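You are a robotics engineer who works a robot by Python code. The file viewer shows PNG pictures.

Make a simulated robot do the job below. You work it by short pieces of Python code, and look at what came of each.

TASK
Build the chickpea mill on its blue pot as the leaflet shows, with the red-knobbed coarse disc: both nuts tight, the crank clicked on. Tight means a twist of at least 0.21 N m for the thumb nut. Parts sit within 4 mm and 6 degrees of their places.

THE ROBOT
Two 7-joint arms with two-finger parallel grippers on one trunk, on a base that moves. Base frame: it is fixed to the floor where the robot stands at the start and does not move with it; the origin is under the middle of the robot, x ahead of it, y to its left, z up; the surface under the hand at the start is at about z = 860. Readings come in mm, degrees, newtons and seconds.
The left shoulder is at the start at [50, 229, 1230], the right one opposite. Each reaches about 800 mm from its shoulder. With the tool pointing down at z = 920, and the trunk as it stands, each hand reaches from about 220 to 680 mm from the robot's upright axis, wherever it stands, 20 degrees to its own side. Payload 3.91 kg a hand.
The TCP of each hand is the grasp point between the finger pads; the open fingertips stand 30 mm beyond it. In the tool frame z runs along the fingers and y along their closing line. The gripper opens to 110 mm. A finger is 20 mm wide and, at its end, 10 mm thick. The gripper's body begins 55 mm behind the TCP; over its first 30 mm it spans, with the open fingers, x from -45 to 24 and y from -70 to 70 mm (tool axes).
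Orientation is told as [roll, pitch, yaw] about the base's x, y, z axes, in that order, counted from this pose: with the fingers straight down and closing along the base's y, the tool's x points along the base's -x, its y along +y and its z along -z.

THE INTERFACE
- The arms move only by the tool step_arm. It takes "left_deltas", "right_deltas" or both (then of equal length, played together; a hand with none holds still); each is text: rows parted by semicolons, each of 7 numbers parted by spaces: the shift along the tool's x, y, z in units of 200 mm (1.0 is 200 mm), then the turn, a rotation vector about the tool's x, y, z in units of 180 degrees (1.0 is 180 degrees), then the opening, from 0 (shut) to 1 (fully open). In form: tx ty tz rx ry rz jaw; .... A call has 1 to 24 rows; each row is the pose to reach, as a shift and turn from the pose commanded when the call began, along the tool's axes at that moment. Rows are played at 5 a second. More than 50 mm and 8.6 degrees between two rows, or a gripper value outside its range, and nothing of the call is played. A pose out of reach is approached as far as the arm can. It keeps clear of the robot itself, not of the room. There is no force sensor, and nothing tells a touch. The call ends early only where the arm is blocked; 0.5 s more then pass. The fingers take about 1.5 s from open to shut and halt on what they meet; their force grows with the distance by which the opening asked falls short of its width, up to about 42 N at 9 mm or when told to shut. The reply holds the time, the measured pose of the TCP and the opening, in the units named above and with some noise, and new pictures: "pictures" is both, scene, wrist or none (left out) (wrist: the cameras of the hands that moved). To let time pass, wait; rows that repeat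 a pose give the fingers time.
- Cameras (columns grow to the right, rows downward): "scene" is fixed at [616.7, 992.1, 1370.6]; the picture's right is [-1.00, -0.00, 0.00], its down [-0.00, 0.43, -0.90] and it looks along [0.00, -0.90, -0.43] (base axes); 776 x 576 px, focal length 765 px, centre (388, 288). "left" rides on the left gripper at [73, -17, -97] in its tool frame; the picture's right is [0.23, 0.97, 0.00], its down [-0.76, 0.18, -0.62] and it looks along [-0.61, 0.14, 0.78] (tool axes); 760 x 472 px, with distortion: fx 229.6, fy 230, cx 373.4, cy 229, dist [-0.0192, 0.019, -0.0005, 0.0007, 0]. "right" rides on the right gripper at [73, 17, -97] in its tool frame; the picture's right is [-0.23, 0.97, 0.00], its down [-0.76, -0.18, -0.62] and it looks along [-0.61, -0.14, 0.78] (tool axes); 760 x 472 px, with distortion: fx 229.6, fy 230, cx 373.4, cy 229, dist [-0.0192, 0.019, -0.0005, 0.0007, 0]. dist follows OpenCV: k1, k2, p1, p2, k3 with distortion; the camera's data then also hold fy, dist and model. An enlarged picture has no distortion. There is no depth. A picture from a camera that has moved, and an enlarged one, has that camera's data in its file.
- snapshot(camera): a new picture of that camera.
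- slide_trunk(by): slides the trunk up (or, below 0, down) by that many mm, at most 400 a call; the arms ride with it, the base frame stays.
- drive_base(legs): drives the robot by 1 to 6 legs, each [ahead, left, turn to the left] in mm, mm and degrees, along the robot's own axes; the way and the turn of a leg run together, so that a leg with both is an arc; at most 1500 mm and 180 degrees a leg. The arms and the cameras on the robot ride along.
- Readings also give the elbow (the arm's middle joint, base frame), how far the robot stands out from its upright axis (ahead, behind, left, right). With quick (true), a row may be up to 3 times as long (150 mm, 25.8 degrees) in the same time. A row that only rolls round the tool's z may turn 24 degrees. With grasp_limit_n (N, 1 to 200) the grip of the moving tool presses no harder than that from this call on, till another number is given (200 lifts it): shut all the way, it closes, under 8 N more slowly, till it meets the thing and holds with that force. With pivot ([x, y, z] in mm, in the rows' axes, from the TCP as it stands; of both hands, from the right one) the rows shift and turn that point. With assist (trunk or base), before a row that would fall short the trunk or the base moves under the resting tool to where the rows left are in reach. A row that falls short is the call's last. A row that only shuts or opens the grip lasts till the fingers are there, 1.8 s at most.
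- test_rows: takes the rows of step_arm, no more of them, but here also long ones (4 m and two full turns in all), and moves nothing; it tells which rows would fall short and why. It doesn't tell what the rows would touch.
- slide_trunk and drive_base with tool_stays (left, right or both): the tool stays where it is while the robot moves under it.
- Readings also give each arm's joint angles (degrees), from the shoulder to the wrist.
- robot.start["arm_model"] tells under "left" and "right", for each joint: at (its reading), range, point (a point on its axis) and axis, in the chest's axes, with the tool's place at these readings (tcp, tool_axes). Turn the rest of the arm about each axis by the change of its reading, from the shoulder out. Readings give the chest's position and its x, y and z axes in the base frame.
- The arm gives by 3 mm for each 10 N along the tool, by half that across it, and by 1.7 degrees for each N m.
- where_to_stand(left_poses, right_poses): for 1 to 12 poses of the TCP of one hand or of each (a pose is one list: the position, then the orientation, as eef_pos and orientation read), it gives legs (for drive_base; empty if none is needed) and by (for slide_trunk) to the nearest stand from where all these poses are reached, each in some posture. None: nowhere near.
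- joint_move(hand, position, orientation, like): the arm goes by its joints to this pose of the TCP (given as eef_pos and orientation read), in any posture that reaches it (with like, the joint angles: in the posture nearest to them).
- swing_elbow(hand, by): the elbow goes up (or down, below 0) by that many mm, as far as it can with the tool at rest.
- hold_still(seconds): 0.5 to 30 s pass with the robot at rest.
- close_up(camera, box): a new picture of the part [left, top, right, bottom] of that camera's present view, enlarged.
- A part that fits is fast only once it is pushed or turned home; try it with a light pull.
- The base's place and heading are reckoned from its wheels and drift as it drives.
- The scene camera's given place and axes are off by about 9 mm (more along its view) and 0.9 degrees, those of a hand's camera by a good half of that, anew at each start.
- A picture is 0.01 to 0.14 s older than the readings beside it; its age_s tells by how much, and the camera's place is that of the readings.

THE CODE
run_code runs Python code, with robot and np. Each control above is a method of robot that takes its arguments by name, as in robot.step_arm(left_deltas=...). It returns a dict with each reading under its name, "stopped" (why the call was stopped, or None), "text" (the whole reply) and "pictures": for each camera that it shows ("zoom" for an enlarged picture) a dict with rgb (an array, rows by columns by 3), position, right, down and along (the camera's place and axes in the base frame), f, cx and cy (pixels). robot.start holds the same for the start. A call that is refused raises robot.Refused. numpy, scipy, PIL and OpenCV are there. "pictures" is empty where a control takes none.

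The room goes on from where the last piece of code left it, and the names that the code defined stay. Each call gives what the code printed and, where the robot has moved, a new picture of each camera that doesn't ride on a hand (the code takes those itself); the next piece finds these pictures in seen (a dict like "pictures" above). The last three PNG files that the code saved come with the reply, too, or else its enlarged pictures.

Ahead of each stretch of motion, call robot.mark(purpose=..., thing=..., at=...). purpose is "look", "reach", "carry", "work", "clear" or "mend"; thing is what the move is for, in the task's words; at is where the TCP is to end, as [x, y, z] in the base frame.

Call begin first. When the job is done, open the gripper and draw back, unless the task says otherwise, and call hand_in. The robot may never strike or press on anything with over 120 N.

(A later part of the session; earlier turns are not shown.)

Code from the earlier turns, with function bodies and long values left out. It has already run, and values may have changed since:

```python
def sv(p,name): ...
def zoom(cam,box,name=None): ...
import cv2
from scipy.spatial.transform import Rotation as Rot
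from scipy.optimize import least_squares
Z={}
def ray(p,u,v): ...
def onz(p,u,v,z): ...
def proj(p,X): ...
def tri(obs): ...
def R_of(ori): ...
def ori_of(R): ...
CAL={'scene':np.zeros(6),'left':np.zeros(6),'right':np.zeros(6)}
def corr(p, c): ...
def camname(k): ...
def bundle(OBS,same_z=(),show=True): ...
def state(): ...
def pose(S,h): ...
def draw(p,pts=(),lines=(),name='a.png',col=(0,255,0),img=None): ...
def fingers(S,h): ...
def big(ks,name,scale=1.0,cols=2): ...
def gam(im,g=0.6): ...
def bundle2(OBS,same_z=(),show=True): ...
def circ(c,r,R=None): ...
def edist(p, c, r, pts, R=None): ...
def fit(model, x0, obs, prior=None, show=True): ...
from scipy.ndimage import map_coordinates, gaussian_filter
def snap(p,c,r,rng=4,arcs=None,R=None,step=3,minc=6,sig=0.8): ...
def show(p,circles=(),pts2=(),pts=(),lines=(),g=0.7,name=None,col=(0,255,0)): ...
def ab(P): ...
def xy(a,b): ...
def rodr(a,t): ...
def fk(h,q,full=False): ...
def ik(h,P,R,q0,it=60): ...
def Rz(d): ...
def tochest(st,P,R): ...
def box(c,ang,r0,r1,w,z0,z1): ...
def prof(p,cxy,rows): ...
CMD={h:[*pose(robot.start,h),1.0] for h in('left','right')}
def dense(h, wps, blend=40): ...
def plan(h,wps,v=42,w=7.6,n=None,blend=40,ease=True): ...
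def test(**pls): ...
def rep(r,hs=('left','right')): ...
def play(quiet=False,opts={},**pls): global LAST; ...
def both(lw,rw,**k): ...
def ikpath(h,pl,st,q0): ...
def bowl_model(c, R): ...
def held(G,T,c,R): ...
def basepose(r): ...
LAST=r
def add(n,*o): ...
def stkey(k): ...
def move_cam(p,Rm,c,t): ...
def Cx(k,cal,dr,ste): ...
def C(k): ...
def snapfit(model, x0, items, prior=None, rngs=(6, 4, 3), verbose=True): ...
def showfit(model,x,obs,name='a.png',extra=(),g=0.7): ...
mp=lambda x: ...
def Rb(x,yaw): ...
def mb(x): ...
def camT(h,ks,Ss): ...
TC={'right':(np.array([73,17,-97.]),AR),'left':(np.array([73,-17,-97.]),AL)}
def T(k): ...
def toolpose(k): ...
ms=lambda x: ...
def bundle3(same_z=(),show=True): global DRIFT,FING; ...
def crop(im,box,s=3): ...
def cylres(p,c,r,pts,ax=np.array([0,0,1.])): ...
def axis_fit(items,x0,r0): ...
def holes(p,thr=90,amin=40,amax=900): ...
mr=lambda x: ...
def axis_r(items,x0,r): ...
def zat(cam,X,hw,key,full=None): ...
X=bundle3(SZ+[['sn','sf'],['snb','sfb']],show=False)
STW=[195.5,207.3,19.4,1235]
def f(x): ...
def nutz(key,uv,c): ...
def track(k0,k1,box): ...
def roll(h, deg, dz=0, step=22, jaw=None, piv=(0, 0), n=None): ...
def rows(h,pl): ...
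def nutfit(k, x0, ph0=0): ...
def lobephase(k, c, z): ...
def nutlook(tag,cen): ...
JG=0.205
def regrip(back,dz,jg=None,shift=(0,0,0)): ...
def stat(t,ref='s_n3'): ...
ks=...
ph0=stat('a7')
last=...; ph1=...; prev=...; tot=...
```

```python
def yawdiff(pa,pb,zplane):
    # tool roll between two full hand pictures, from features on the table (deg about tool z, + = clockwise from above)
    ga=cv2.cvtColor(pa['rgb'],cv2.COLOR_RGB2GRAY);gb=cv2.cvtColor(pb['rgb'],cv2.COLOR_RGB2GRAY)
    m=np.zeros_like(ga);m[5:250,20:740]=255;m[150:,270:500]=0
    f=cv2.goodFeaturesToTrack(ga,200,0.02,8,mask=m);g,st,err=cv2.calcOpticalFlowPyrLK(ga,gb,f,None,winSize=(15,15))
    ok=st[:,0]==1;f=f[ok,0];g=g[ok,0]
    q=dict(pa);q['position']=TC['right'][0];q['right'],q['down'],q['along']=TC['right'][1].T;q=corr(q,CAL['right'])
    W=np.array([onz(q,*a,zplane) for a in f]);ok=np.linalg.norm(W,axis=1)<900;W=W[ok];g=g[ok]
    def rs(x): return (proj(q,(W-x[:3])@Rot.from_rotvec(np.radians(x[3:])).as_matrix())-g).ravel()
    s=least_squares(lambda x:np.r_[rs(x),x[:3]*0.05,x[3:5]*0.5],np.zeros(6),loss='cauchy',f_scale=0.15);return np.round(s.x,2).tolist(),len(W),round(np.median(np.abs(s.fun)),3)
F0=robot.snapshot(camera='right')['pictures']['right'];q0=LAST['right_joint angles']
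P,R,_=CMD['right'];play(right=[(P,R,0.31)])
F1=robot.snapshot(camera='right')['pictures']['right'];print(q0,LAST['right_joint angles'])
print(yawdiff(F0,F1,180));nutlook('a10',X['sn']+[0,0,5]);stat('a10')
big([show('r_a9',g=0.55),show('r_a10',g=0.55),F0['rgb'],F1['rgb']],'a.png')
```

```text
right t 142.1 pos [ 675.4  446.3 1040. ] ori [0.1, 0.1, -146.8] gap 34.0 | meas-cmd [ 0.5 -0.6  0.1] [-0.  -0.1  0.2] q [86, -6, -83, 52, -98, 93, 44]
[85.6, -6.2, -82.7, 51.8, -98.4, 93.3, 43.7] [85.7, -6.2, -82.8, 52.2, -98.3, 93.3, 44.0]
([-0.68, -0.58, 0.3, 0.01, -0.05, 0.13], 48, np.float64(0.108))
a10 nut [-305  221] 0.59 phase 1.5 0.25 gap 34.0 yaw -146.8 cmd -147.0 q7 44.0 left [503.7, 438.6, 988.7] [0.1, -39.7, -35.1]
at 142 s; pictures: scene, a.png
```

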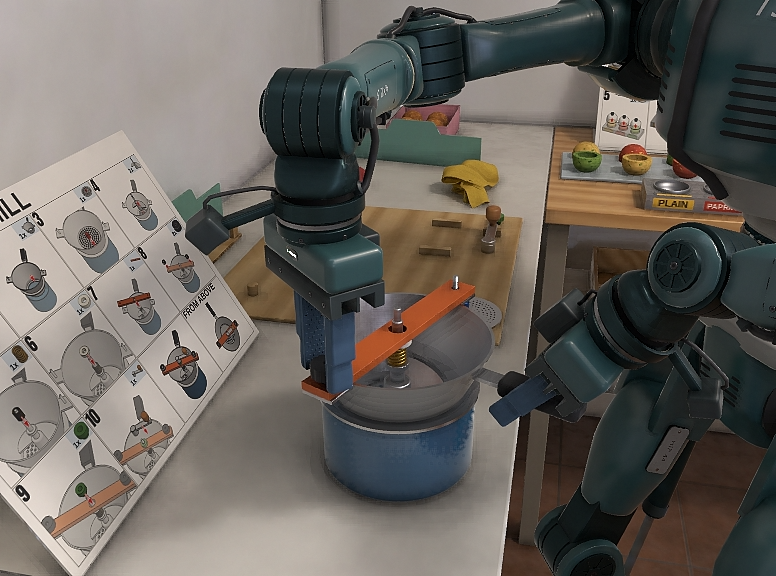

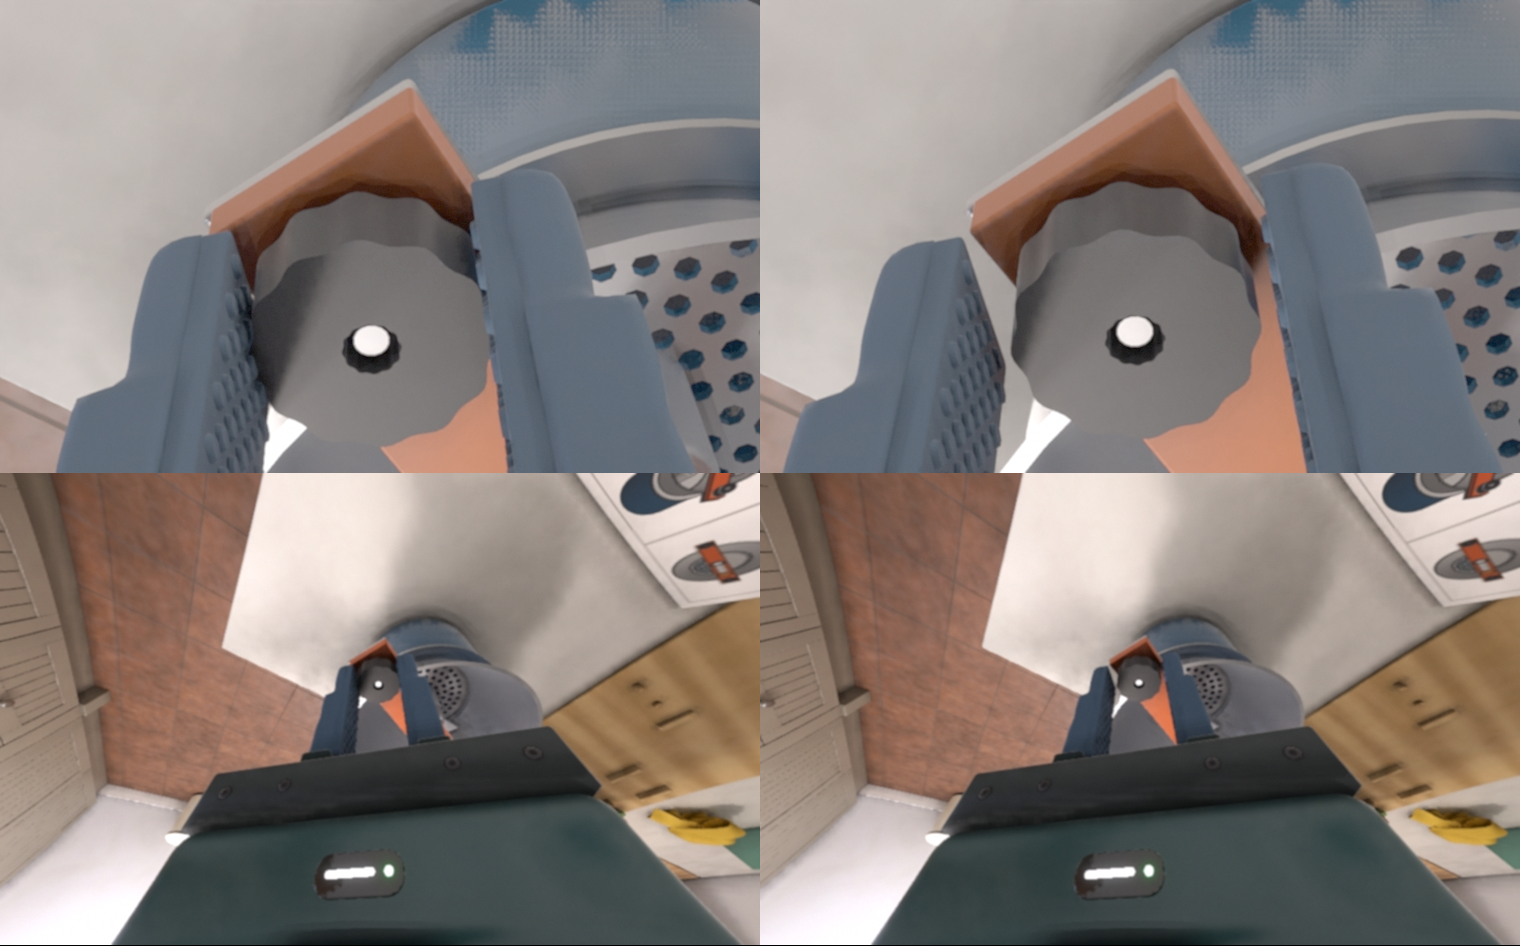

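```python
c9=onz(T('r_a9'),371,350,18);c10=onz(T('r_a10'),375,341,18);print(c9,c10,lobephase('r_a9',c9,18),lobephase('r_a10',c10,18))
P,R,_=CMD['right'];P=P+R@[c10[0]*0.8,c10[1]*0.8,0]
play(right=[(P,R,0.31),(P,R,0.0),(P,R,0.0)]);nutlook('a11',X['sn']+[0,0,5]);q0=LAST['right_joint angles']
play(right=roll('right',40,0,step=10));nutlook('a12',X['sn']+[0,0,5]);print(q0,LAST['right_joint angles'],LAST['left_eef_pos'],LAST['left_orientation'])
for t in['a11','a12']: print(lobephase('r_'+t,(-0.5,-0.1),18))
big([show(k,g=0.55) for k in['s_a11','s_a12','r_a11','r_a12']],'a.png')
```

```text
[-2.7 -0.3 18. ] [-1.6  0.5 18. ] (np.float64(5.7), np.float64(0.38)) (np.float64(6.2), np.float64(0.43))
right t 143.0 pos [ 675.   444.7 1041. ] ori [0.1, 0.1, -146.8] gap 26.5 | meas-cmd [ 0.9 -1.2  1.1] [-0.  -0.1  0.2] q [86, -6, -83, 53, -98, 93, 44]
right t 144.2 pos [ 675.5  444.4 1041. ] ori [0.4, -0.1, 174.1] gap 26.3 | meas-cmd [ 1.4 -1.5  1.1] [-0.4  0.1  1.1] q [85, -6, -82, 52, -99, 94, 83]
[85.6, -5.8, -82.8, 52.9, -98.3, 93.4, 44.4] [85.2, -6.2, -81.9, 52.1, -99.0, 94.2, 82.8] [503.8, 439.1, 988.7] [0.2, -39.8, -35.5]
(np.float64(5.9), np.float64(0.44))
(np.float64(10.6), np.float64(0.39))
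at 144 s; pictures: scene, a.png
```

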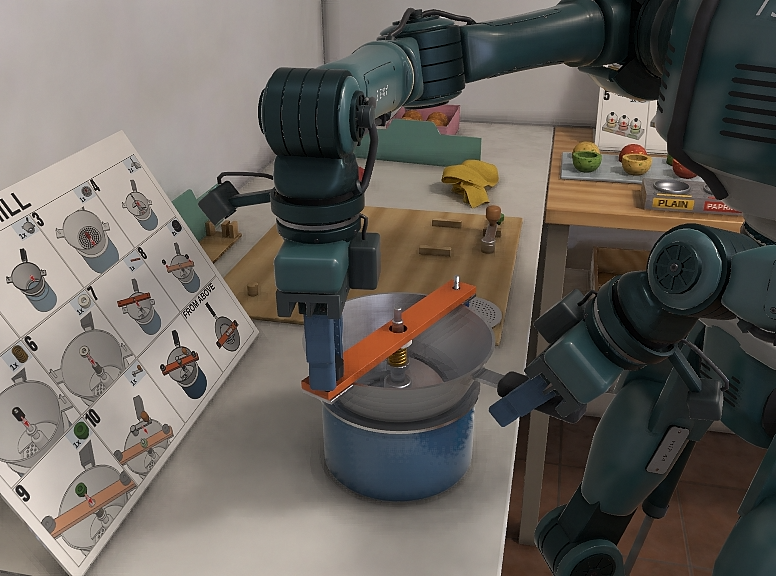

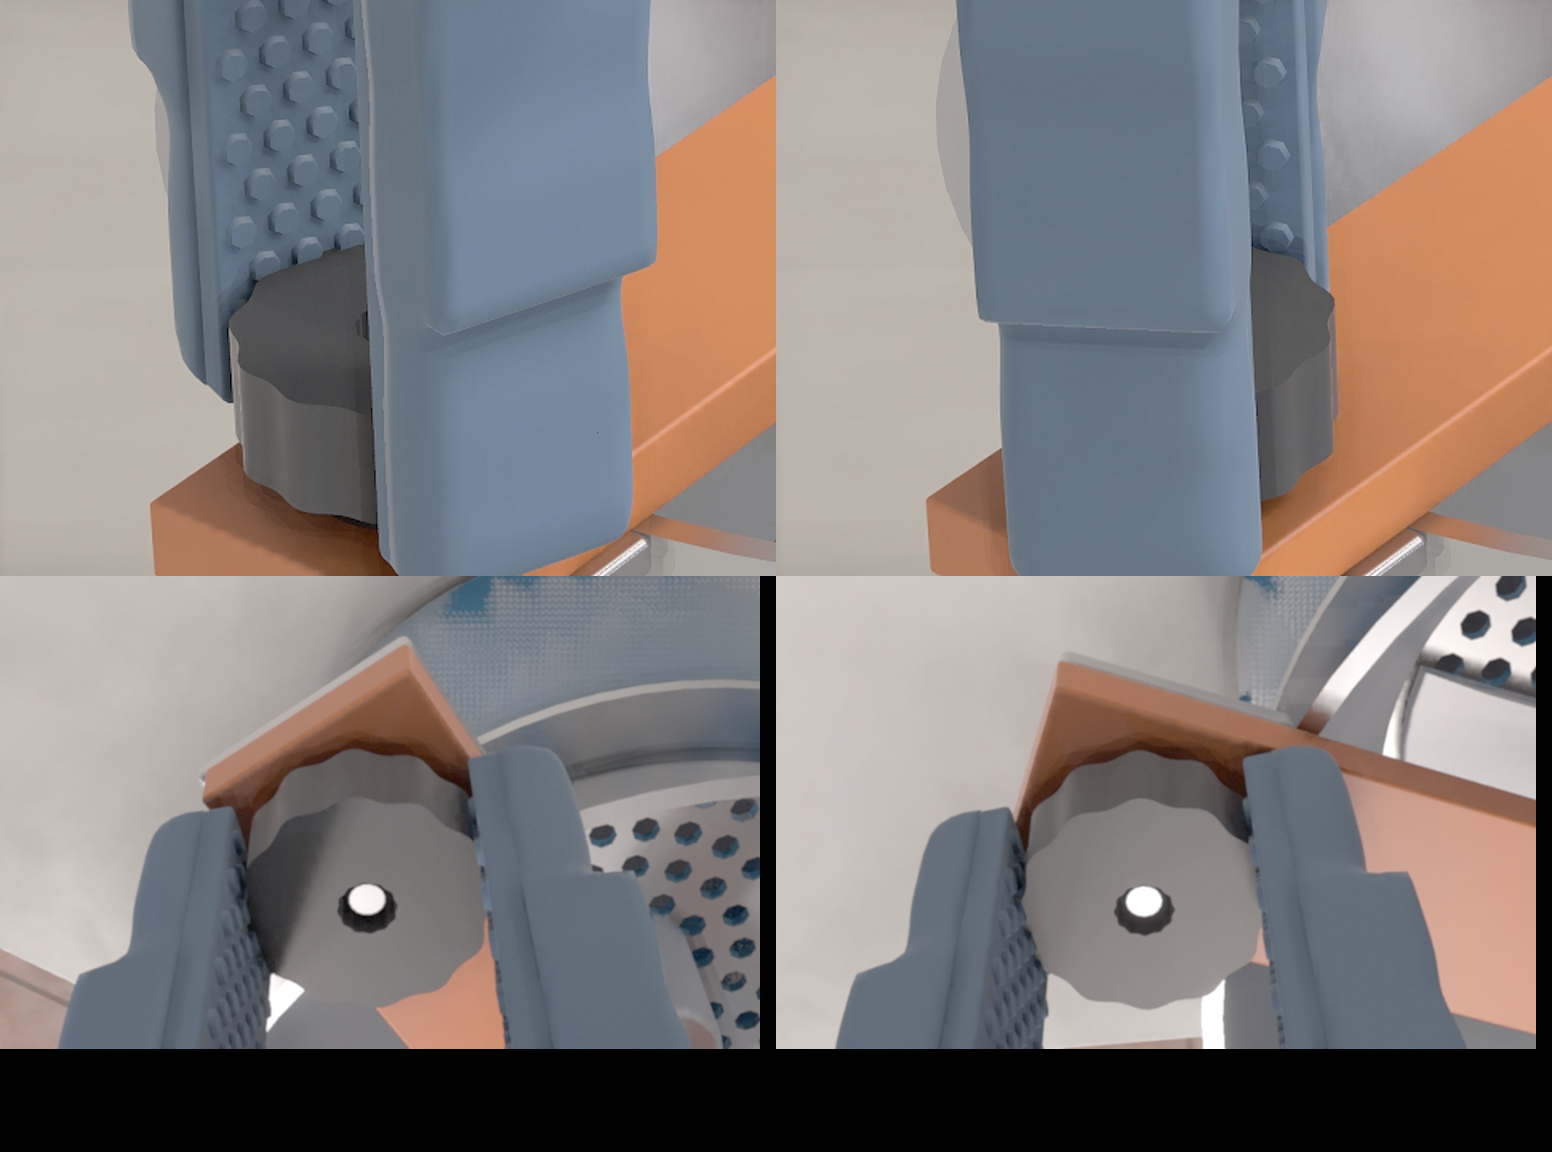

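```python
F0=robot.snapshot(camera='right')['pictures']['right'];q0=LAST['right_joint angles']
robot.mark(purpose='clear',thing='first thumb nut',at=[*CMD['right'][0][:2],1085])
P,R,_=CMD['right'];play(right=[(P,R,0.38)])
F1=robot.snapshot(camera='right')['pictures']['right'];print(q0,LAST['right_joint angles']);print(yawdiff(F0,F1,180))
nutlook('a13',X['sn']+[0,0,5])
NB_=X['nutB']
pl=plan('right',[([P[0],P[1],1088],[0,0,180],0.4,12),([735,120,1060],[0,0,-115],0.42),([NB_[0],NB_[1],975],[0,0,-52],0.42),([NB_[0],NB_[1],903],None,0.4)],v=46,w=8.2,blend=40)
print(len(pl));r=test(right=pl)
if 'every row' in r['text']:
    robot.mark(purpose='reach',thing='second thumb nut',at=[NB_[0],NB_[1],901.5])
    play(right=pl)
    Z['r54']=zoom('right',[315,150,445,250]);zat('scene',X['sn']+[0,0,5],40,'s_n11');Z['s_m4']=zoom('scene',[290,260,510,423]);Z['l30']=zoom('left',[215,215,345,296])
    big([show('r54',g=0.5),show('s_n11',g=0.55),show('s_m4'),show('l30')],'a.png')
```

```text
right t 144.7 pos [ 674.1  446.5 1039.8] ori [-0.3, -0.2, 173.3] gap 41.1 | meas-cmd [-0.   0.6 -0.1] [0.3 0.2 0.3] q [85, -6, -82, 52, -99, 94, 84]
[85.2, -6.2, -81.9, 52.1, -99.0, 94.2, 82.8] [85.1, -6.0, -81.7, 52.4, -99.0, 93.8, 83.9]
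([-0.72, -0.02, 0.14, 0.55, -0.07, 1.0], 65, np.float64(0.16))
20
every row is in reach
right t 149.3 pos [ 795.3 -233.3  903.7] ori [0.1, 0.1, -51.8] gap 44.4 | meas-cmd [ 0.7 -1.8  0.7] [ 0.1 -0.   0.2] q [63, 73, -82, 58, -87, 71, -124]
at 149 s; pictures: scene, a.png
```

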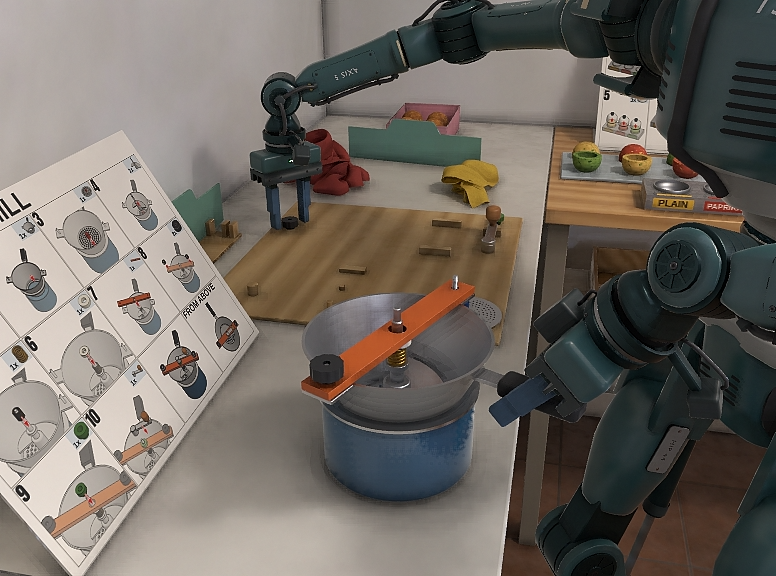

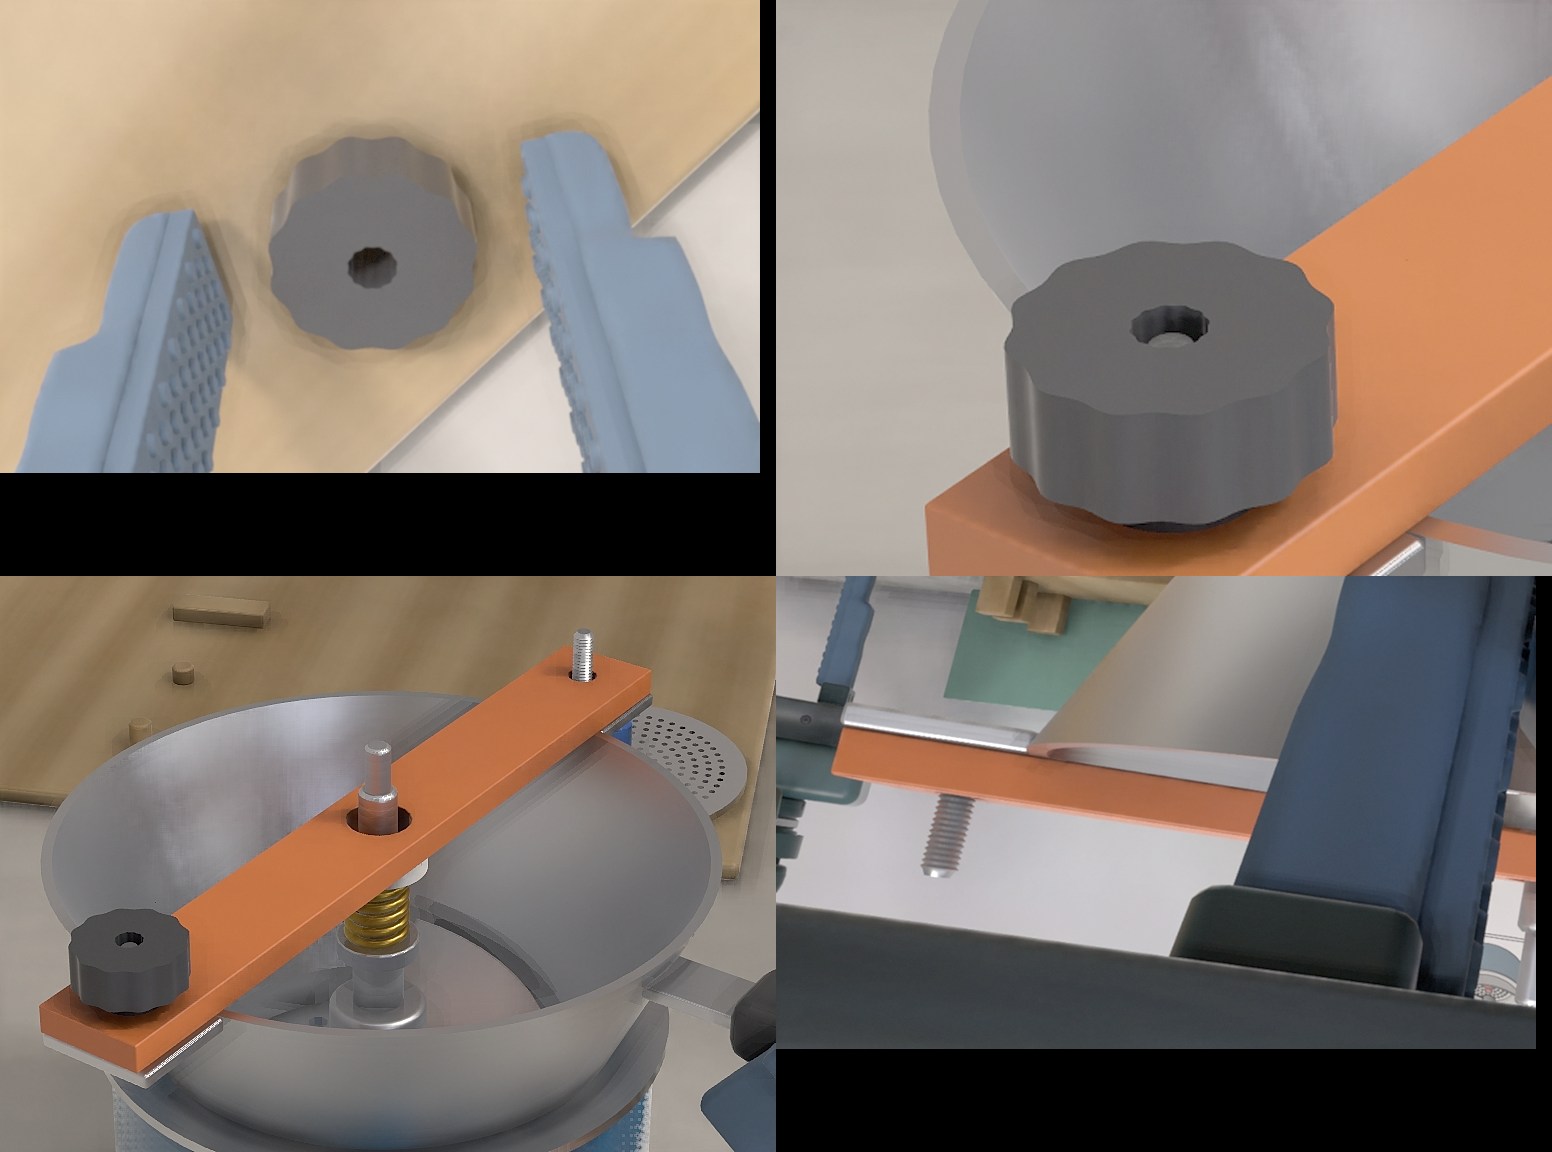

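```python
p=T('r54');x=onz(p,372,268,20.5);print(x)
d=CMD['right'][1]@[x[0],x[1],0]
P=CMD['right'][0]+d+[0,0,-1.8];R=CMD['right'][1]
play(right=[(P,R,0.34),(P,R,0.0),(P,R,0.0)])
Z['r55']=zoom('right',[335,165,425,240])
zat('scene',X['sf']+[0,0,3],40,'s_f0');zat('left',X['sf']-[0,0,3],35,'l_f0')
robot.mark(purpose='carry',thing='second thumb nut',at=[554.5,276,1045])
if 24<LAST['right_finger_gap']<31:
    play(right=[(P+[0,0,z],R,0.0) for z in(3,12,28,40)])
    Z['r56']=zoom('right',[335,165,425,240])
    big([show('r55',g=0.5),show('r56',g=0.5),show('s_f0'),show('l_f0')],'a.png')
```

```text
[ 0.4  0.4 20.5]
right t 150.2 pos [ 795.7 -231.9  904.1] ori [0.2, 0.1, -51.9] gap 26.8 | meas-cmd [ 1.1 -1.   2.9] [ 0.2 -0.1  0.1] q [63, 72, -82, 58, -87, 71, -124]
right t 151.4 pos [ 793.7 -231.7  941.1] ori [0.2, 0.1, -51.9] gap 26.8 | meas-cmd [-0.9 -0.8 -0.1] [ 0.2 -0.1  0.1] q [67, 76, -80, 62, -89, 76, -122]
at 151 s; pictures: scene, a.png
```

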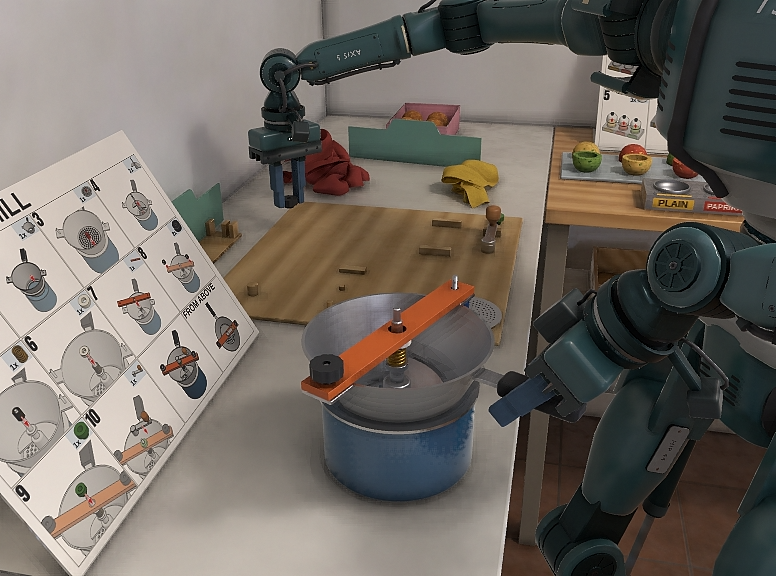

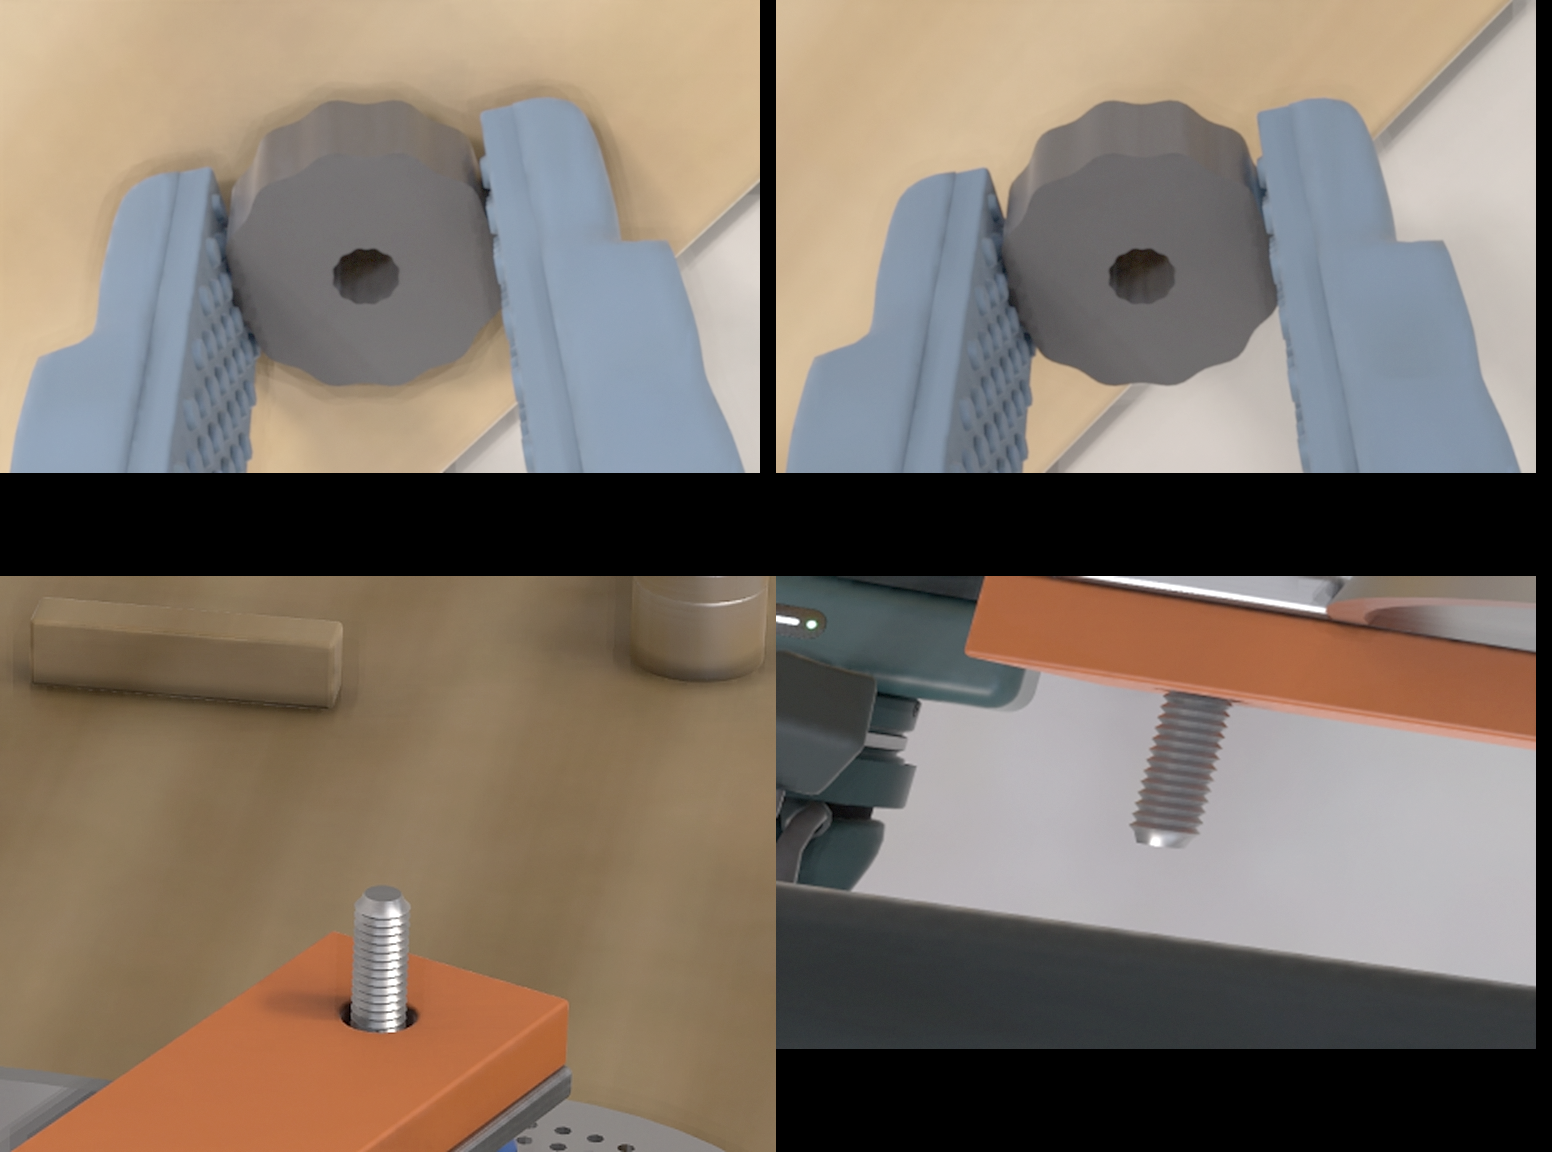

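```python
SF,e=tri([(C('s_f0'),382,317),(C('l_f0'),385,271)]);print(SF,e)
xn=onz(T('r56'),366,277,19);print(xn)
q,e=ik('right',*tochest(STW,[554,276,1045],R_of([0,0,0])),[85,40,-87,120,-95,92,-90]);print(q,e)
YF=round(q[6]+164);print(YF)
Rp=R_of([0,0,YF]);tg=SF[:2]-(Rp@[xn[0],xn[1],0])[:2]
pl=plan('right',[([765,-150,1015],[0,0,-32],0),([620,150,1083],[0,0,45],0),([*tg,1083],Rp,0),([*tg,1057],None,0)],v=42,w=8.2,blend=40)
print(len(pl));r=test(right=pl)
if 'every row' in r['text']:
    play(right=pl)
    ks=[zat('scene',X['sf']+[0,0,3],40,'s_f1'),zat('left',X['sf']-[0,0,3],35,'l_f1b')]
    big([show(k,g=0.55) for k in ks],'a.png');test(right=roll('right',330,-1))
```

```text
[ 554.6  276.3 1020.8] [0.1 0.1]
[-0.2 -0.1 19. ]
[ 99.4  26.7 -99.8 116.1 -84.9  81.4 -72.2] 2.7001309867913357e-13
92
20
every row is in reach
right t 155.9 pos [ 555.5  276.8 1057.1] ori [0.1, -0.2, 91.9] gap 26.8 | meas-cmd [1.  0.7 0.1] [ 0.2  0.1 -0.1] q [84, 27, -81, 116, -92, 98, -164]
every row is in reach
at 156 s; pictures: scene, a.png
```

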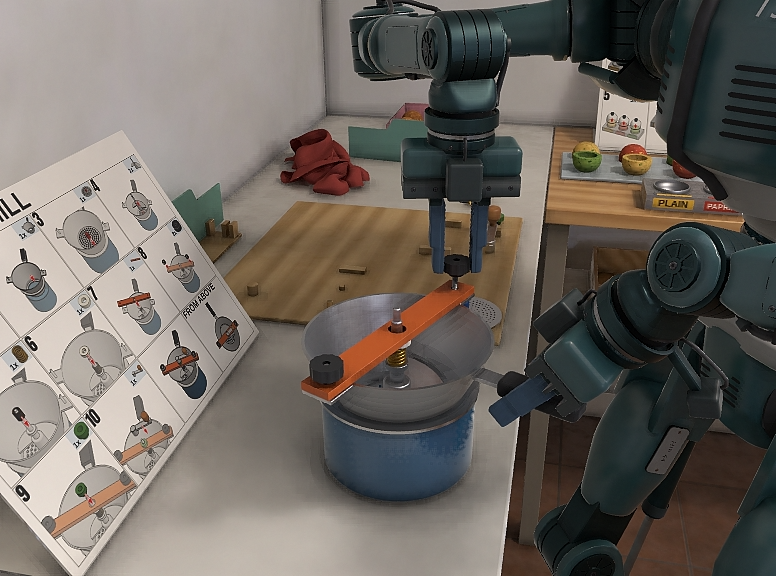

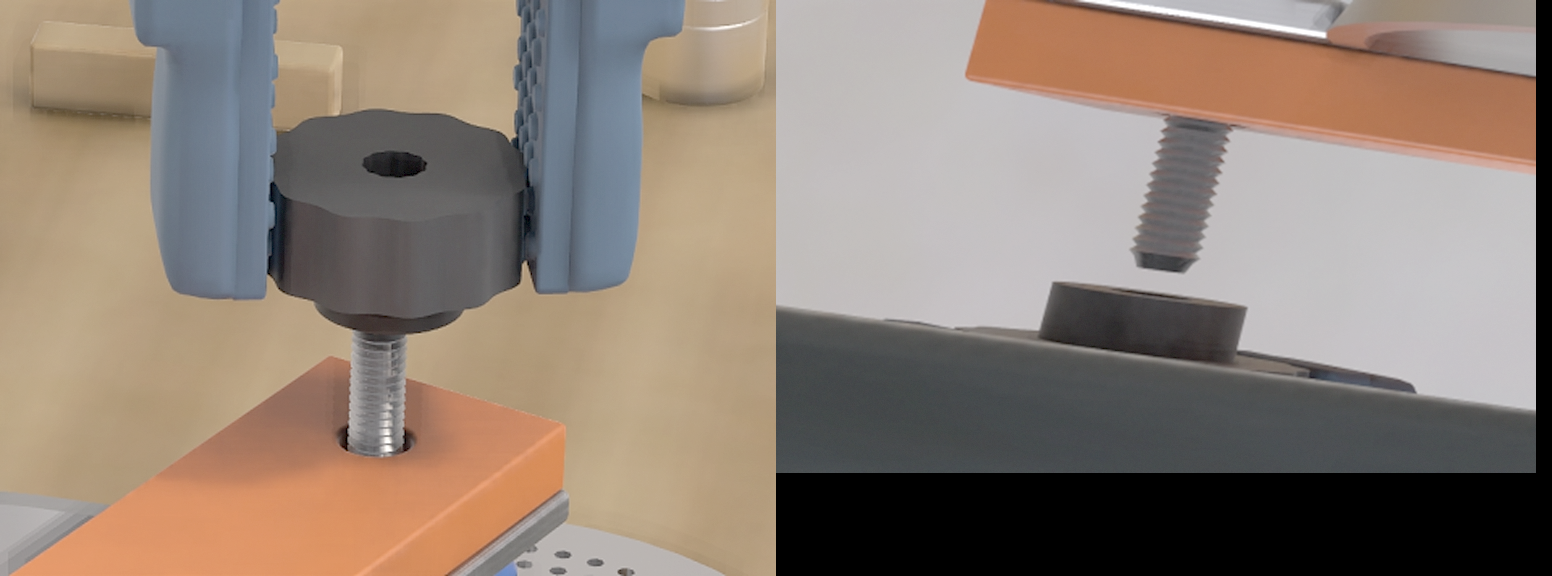

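```python
a=axis_fit([(C('s_f1'),[(351,390),(405,390)]),(C('l_f1b'),[(367,200),(437,208)])],[554,276],3);print('stud',a)
b=axis_fit([(C('s_f1'),[(315,306),(464,310)]),(C('l_f1b'),[(272,305),(467,328)])],[554,276],8);print('boss',b)
ps=C('s_f1');print('hole',nutz('s_f1',(395,164),b[0]))
d=a[0][:2]-b[0][:2];print(d)
if np.linalg.norm(d)<2.5:
    P=CMD['right'][0]+[d[0],d[1],0];R=CMD['right'][1]
    play(right=[(P+[0,0,-z],R,0) for z in(0.5,1,2.5,4.5,7,9.5,12,13.5)])
    ks=[zat('scene',X['sf']+[0,0,3],40,'s_f2b'),zat('left',X['sf']-[0,0,3],35,'l_f2b')];Z['r57']=zoom('right',[335,150,425,235])
    big([show(k,g=0.55) for k in ks+['r57']],'a.png')
```

```text
stud (array([554.8, 276.5,   2.9]), array([-0., -0.,  0.,  0.]))
boss (array([554. , 277.4,   7.9]), array([-0., -0.,  0.,  0.]))
hole [ 554.   277.4 1039.1]
[ 0.8 -0.9]
right t 157.7 pos [ 554.9  276.1 1046.4] ori [0.0, -0.2, 91.9] gap 26.8 | meas-cmd [-0.4  0.9  2.9] [ 0.2  0.  -0.1] q [82, 27, -82, 116, -94, 97, -164]
at 158 s; pictures: scene, a.png
```

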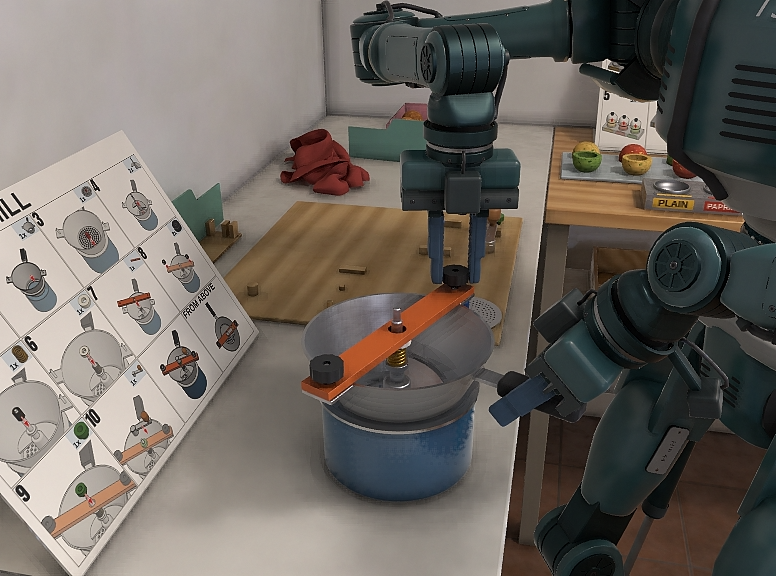

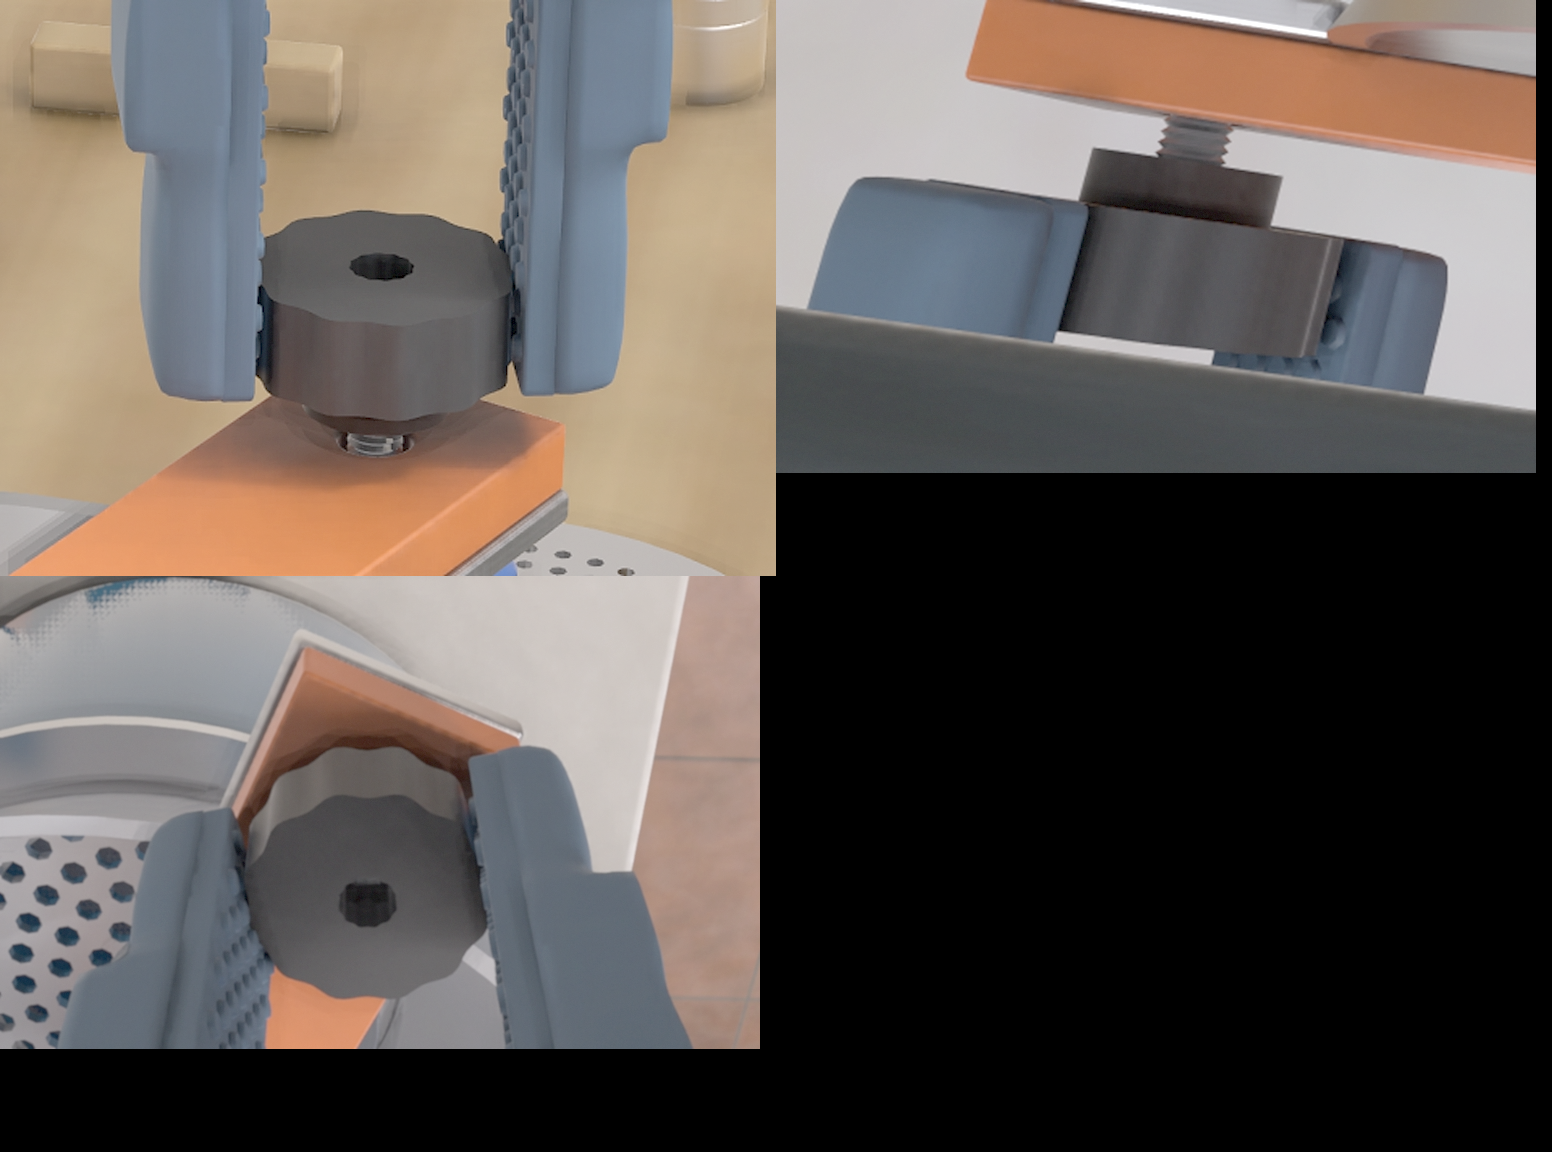

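```python
def look2(t):
    zat('scene',X['sf']+[0,0,3],40,'s_'+t);Z['r_'+t]=zoom('right',[335,150,425,235]);Z['l_'+t]=zoom('left',LBOX)
p=corr(robot.snapshot(camera='left')['pictures']['left'],CAL['left']);u0,v0=proj(p,X['sf']-[0,0,10])[0];LBOX=[int(u0-32),int(v0-20),int(u0+32),int(v0+20)]
def gap2(t):
    # light gap between bar and boss, beside the stud, in the left camera
    p=C('l_'+t);im=p['rgb'].astype(float);out=[]
    for off in(-5.3,5.3):
        zz=np.arange(1002,1016,0.02);W=np.array([554.8,276.5,0])+off*np.array([p['right'][0],p['right'][1],0])+zz[:,None]*[0,0,1.];q=proj(p,W)
        v=np.stack([map_coordinates(im[:,:,k],[q[:,1],q[:,0]],order=1) for k in range(3)],1)
        i=np.where((v[:,0]<100)&(zz>1005))[0];out.append(round(zz[i[0]],2) if len(i) else None)
    return out
look2('b0');print(gap2('b0'))
robot.mark(purpose='work',thing='second thumb nut',at=(CMD['right'][0]-[0,0,3]).tolist())
play(right=roll('right',330,-0.9,step=23.7));look2('b1');print(gap2('b1'))
big([show(k,g=0.55) for k in['l_b0','l_b1','s_b1','r_b1']],'a.png')
```

```text
[np.float64(1006.3), np.float64(1006.52)]
right t 161.0 pos [ 555.   274.9 1044.9] ori [0.1, 0.0, 122.1] gap 26.8 | meas-cmd [-0.3 -0.3  2.3] [-0.1  0.1  0.1] q [80, 27, -79, 116, -96, 99, 165]
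[np.float64(1007.08), np.float64(1007.06)]
at 161 s; pictures: scene, a.png
```

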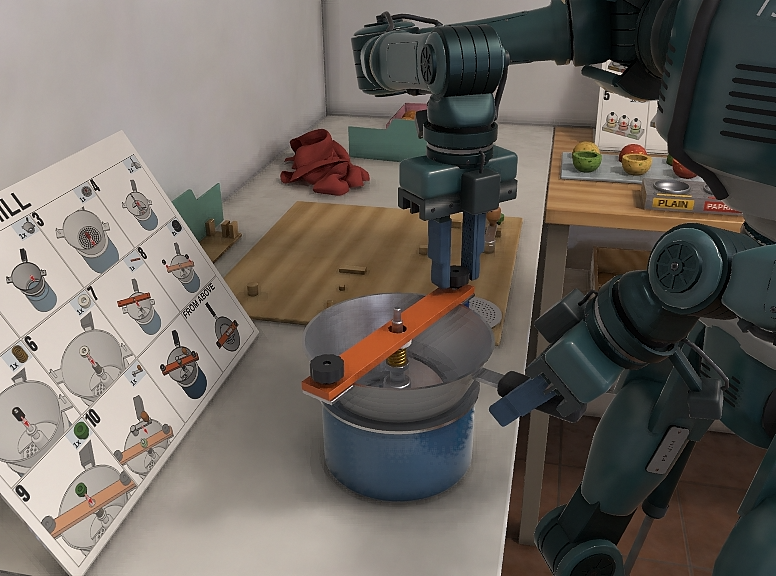

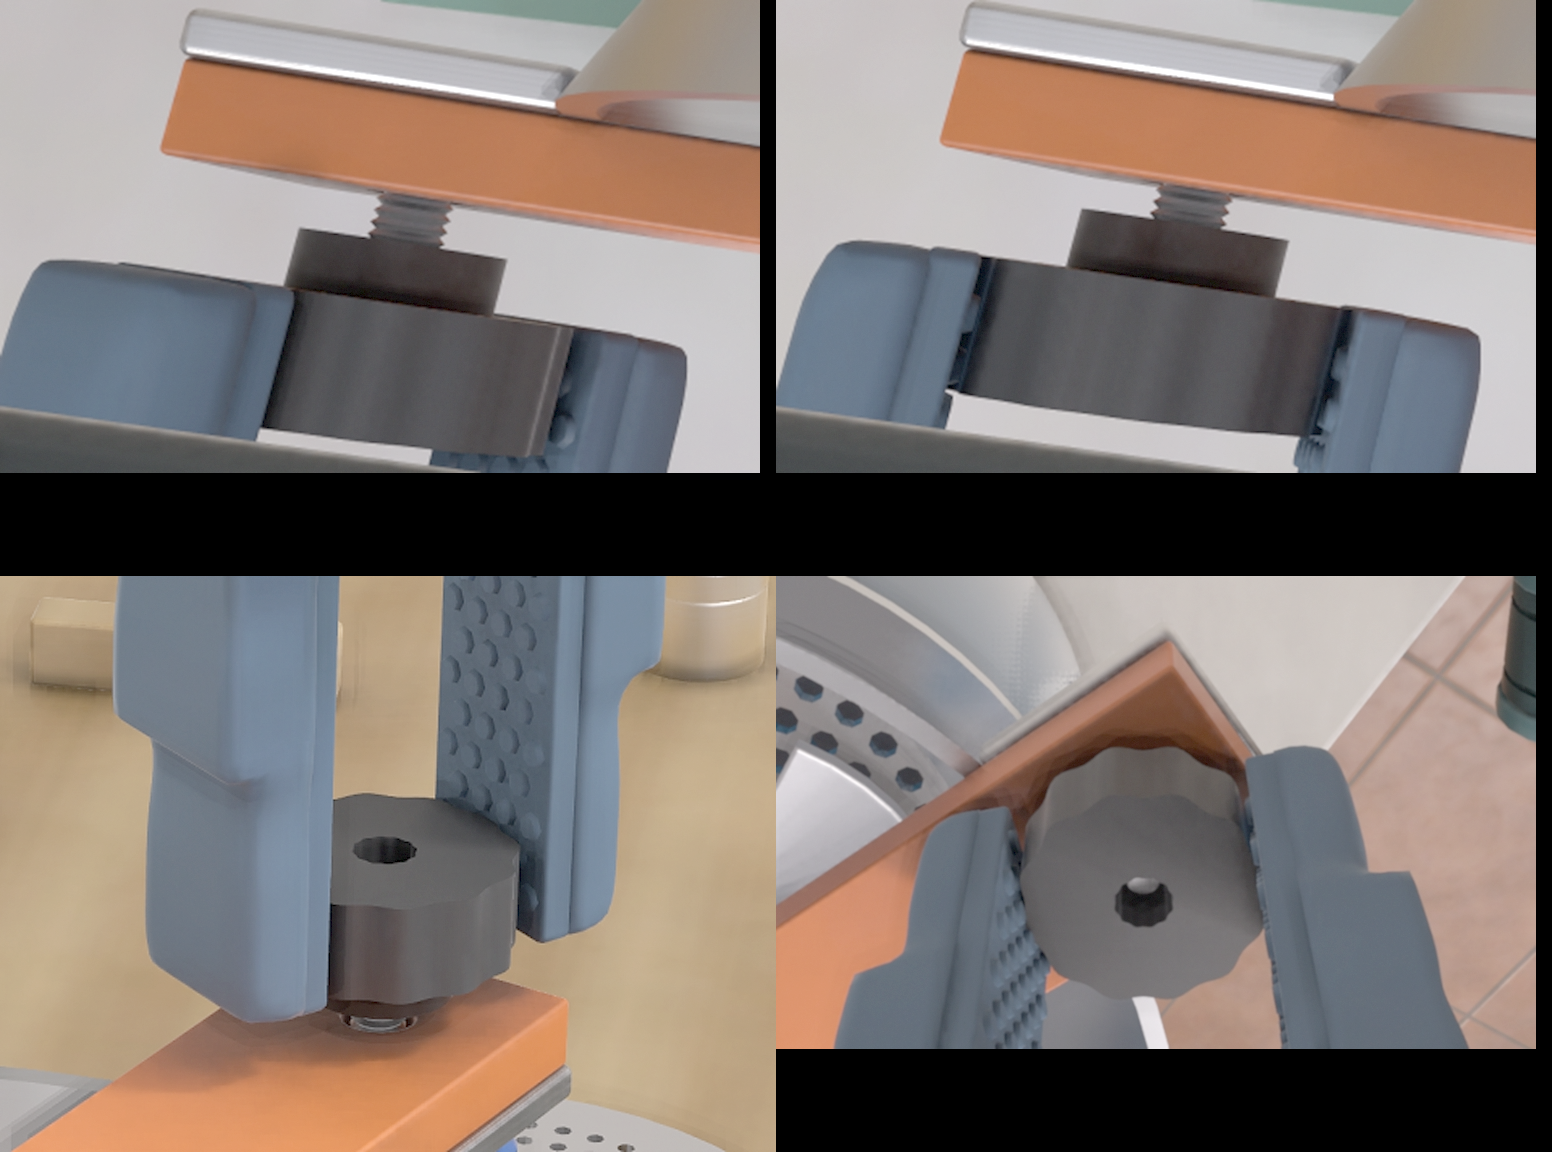

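```python
def gap2(t):
    d1,s1=track('l_b0','l_'+t,(140,30,260,175));d2,s2=track('l_b0','l_'+t,(470,250,530,290))
    return round(4.05+(d2[1]-d1[1])/13.2,2),d1.tolist(),round(s1,2),d2.tolist(),round(s2,2)
print(gap2('b1'))
k=1
for i in range(3):
    regrip(330,1.3 if i==0 else 0.1,jg=0.0);k+=1;look2('b%d'%k);c=track('r57','r_b%d'%k,(250,175,480,230))[0]
    print('regripped',LAST['right_finger_gap'],'in hand',c,gap2('b%d'%k))
    if abs(c).max()>14: break
    play(right=roll('right',330,-0.92,step=23.7),quiet=True);k+=1;look2('b%d'%k)
    print(' stroke',gap2('b%d'%k),track('r57','r_b%d'%k,(250,175,480,230))[0],'yaw',LAST['right_orientation'][2],round(ori_of(CMD['right'][1])[2],1),LAST['right_eef_pos'])
big([show(kk,g=0.55) for kk in['l_b%d'%(k-1),'l_b%d'%k,'s_b%d'%k,'r_b%d'%k]],'a.png')
```

```text
(np.float64(3.22), [4, -8], 1.0, [6, -19], 1.0)
regripped 26.8 in hand [ 1 10] (np.float64(3.22), [2, -5], 0.99, [4, -16], 1.0)
 stroke (np.float64(2.46), [1, -4], 1.0, [7, -25], 1.0) [ 0 10] yaw 122.0 122.0 [556.5, 275.5, 1043.4]
regripped 26.8 in hand [2 5] (np.float64(2.46), [1, -1], 0.99, [6, -22], 1.0)
 stroke (np.float64(1.63), [2, -7], 1.0, [10, -39], 1.0) [0 5] yaw 121.7 122.0 [555.5, 275.8, 1044.0]
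regripped 26.8 in hand [2 5] (np.float64(1.7), [0, -3], 0.99, [8, -34], 0.99)
 stroke (np.float64(7.84), [3, -7], 0.99, [208, 43], 0.93) [0 4] yaw 121.9 122.0 [555.5, 275.9, 1043.5]
at 184 s; pictures: scene, a.png
```

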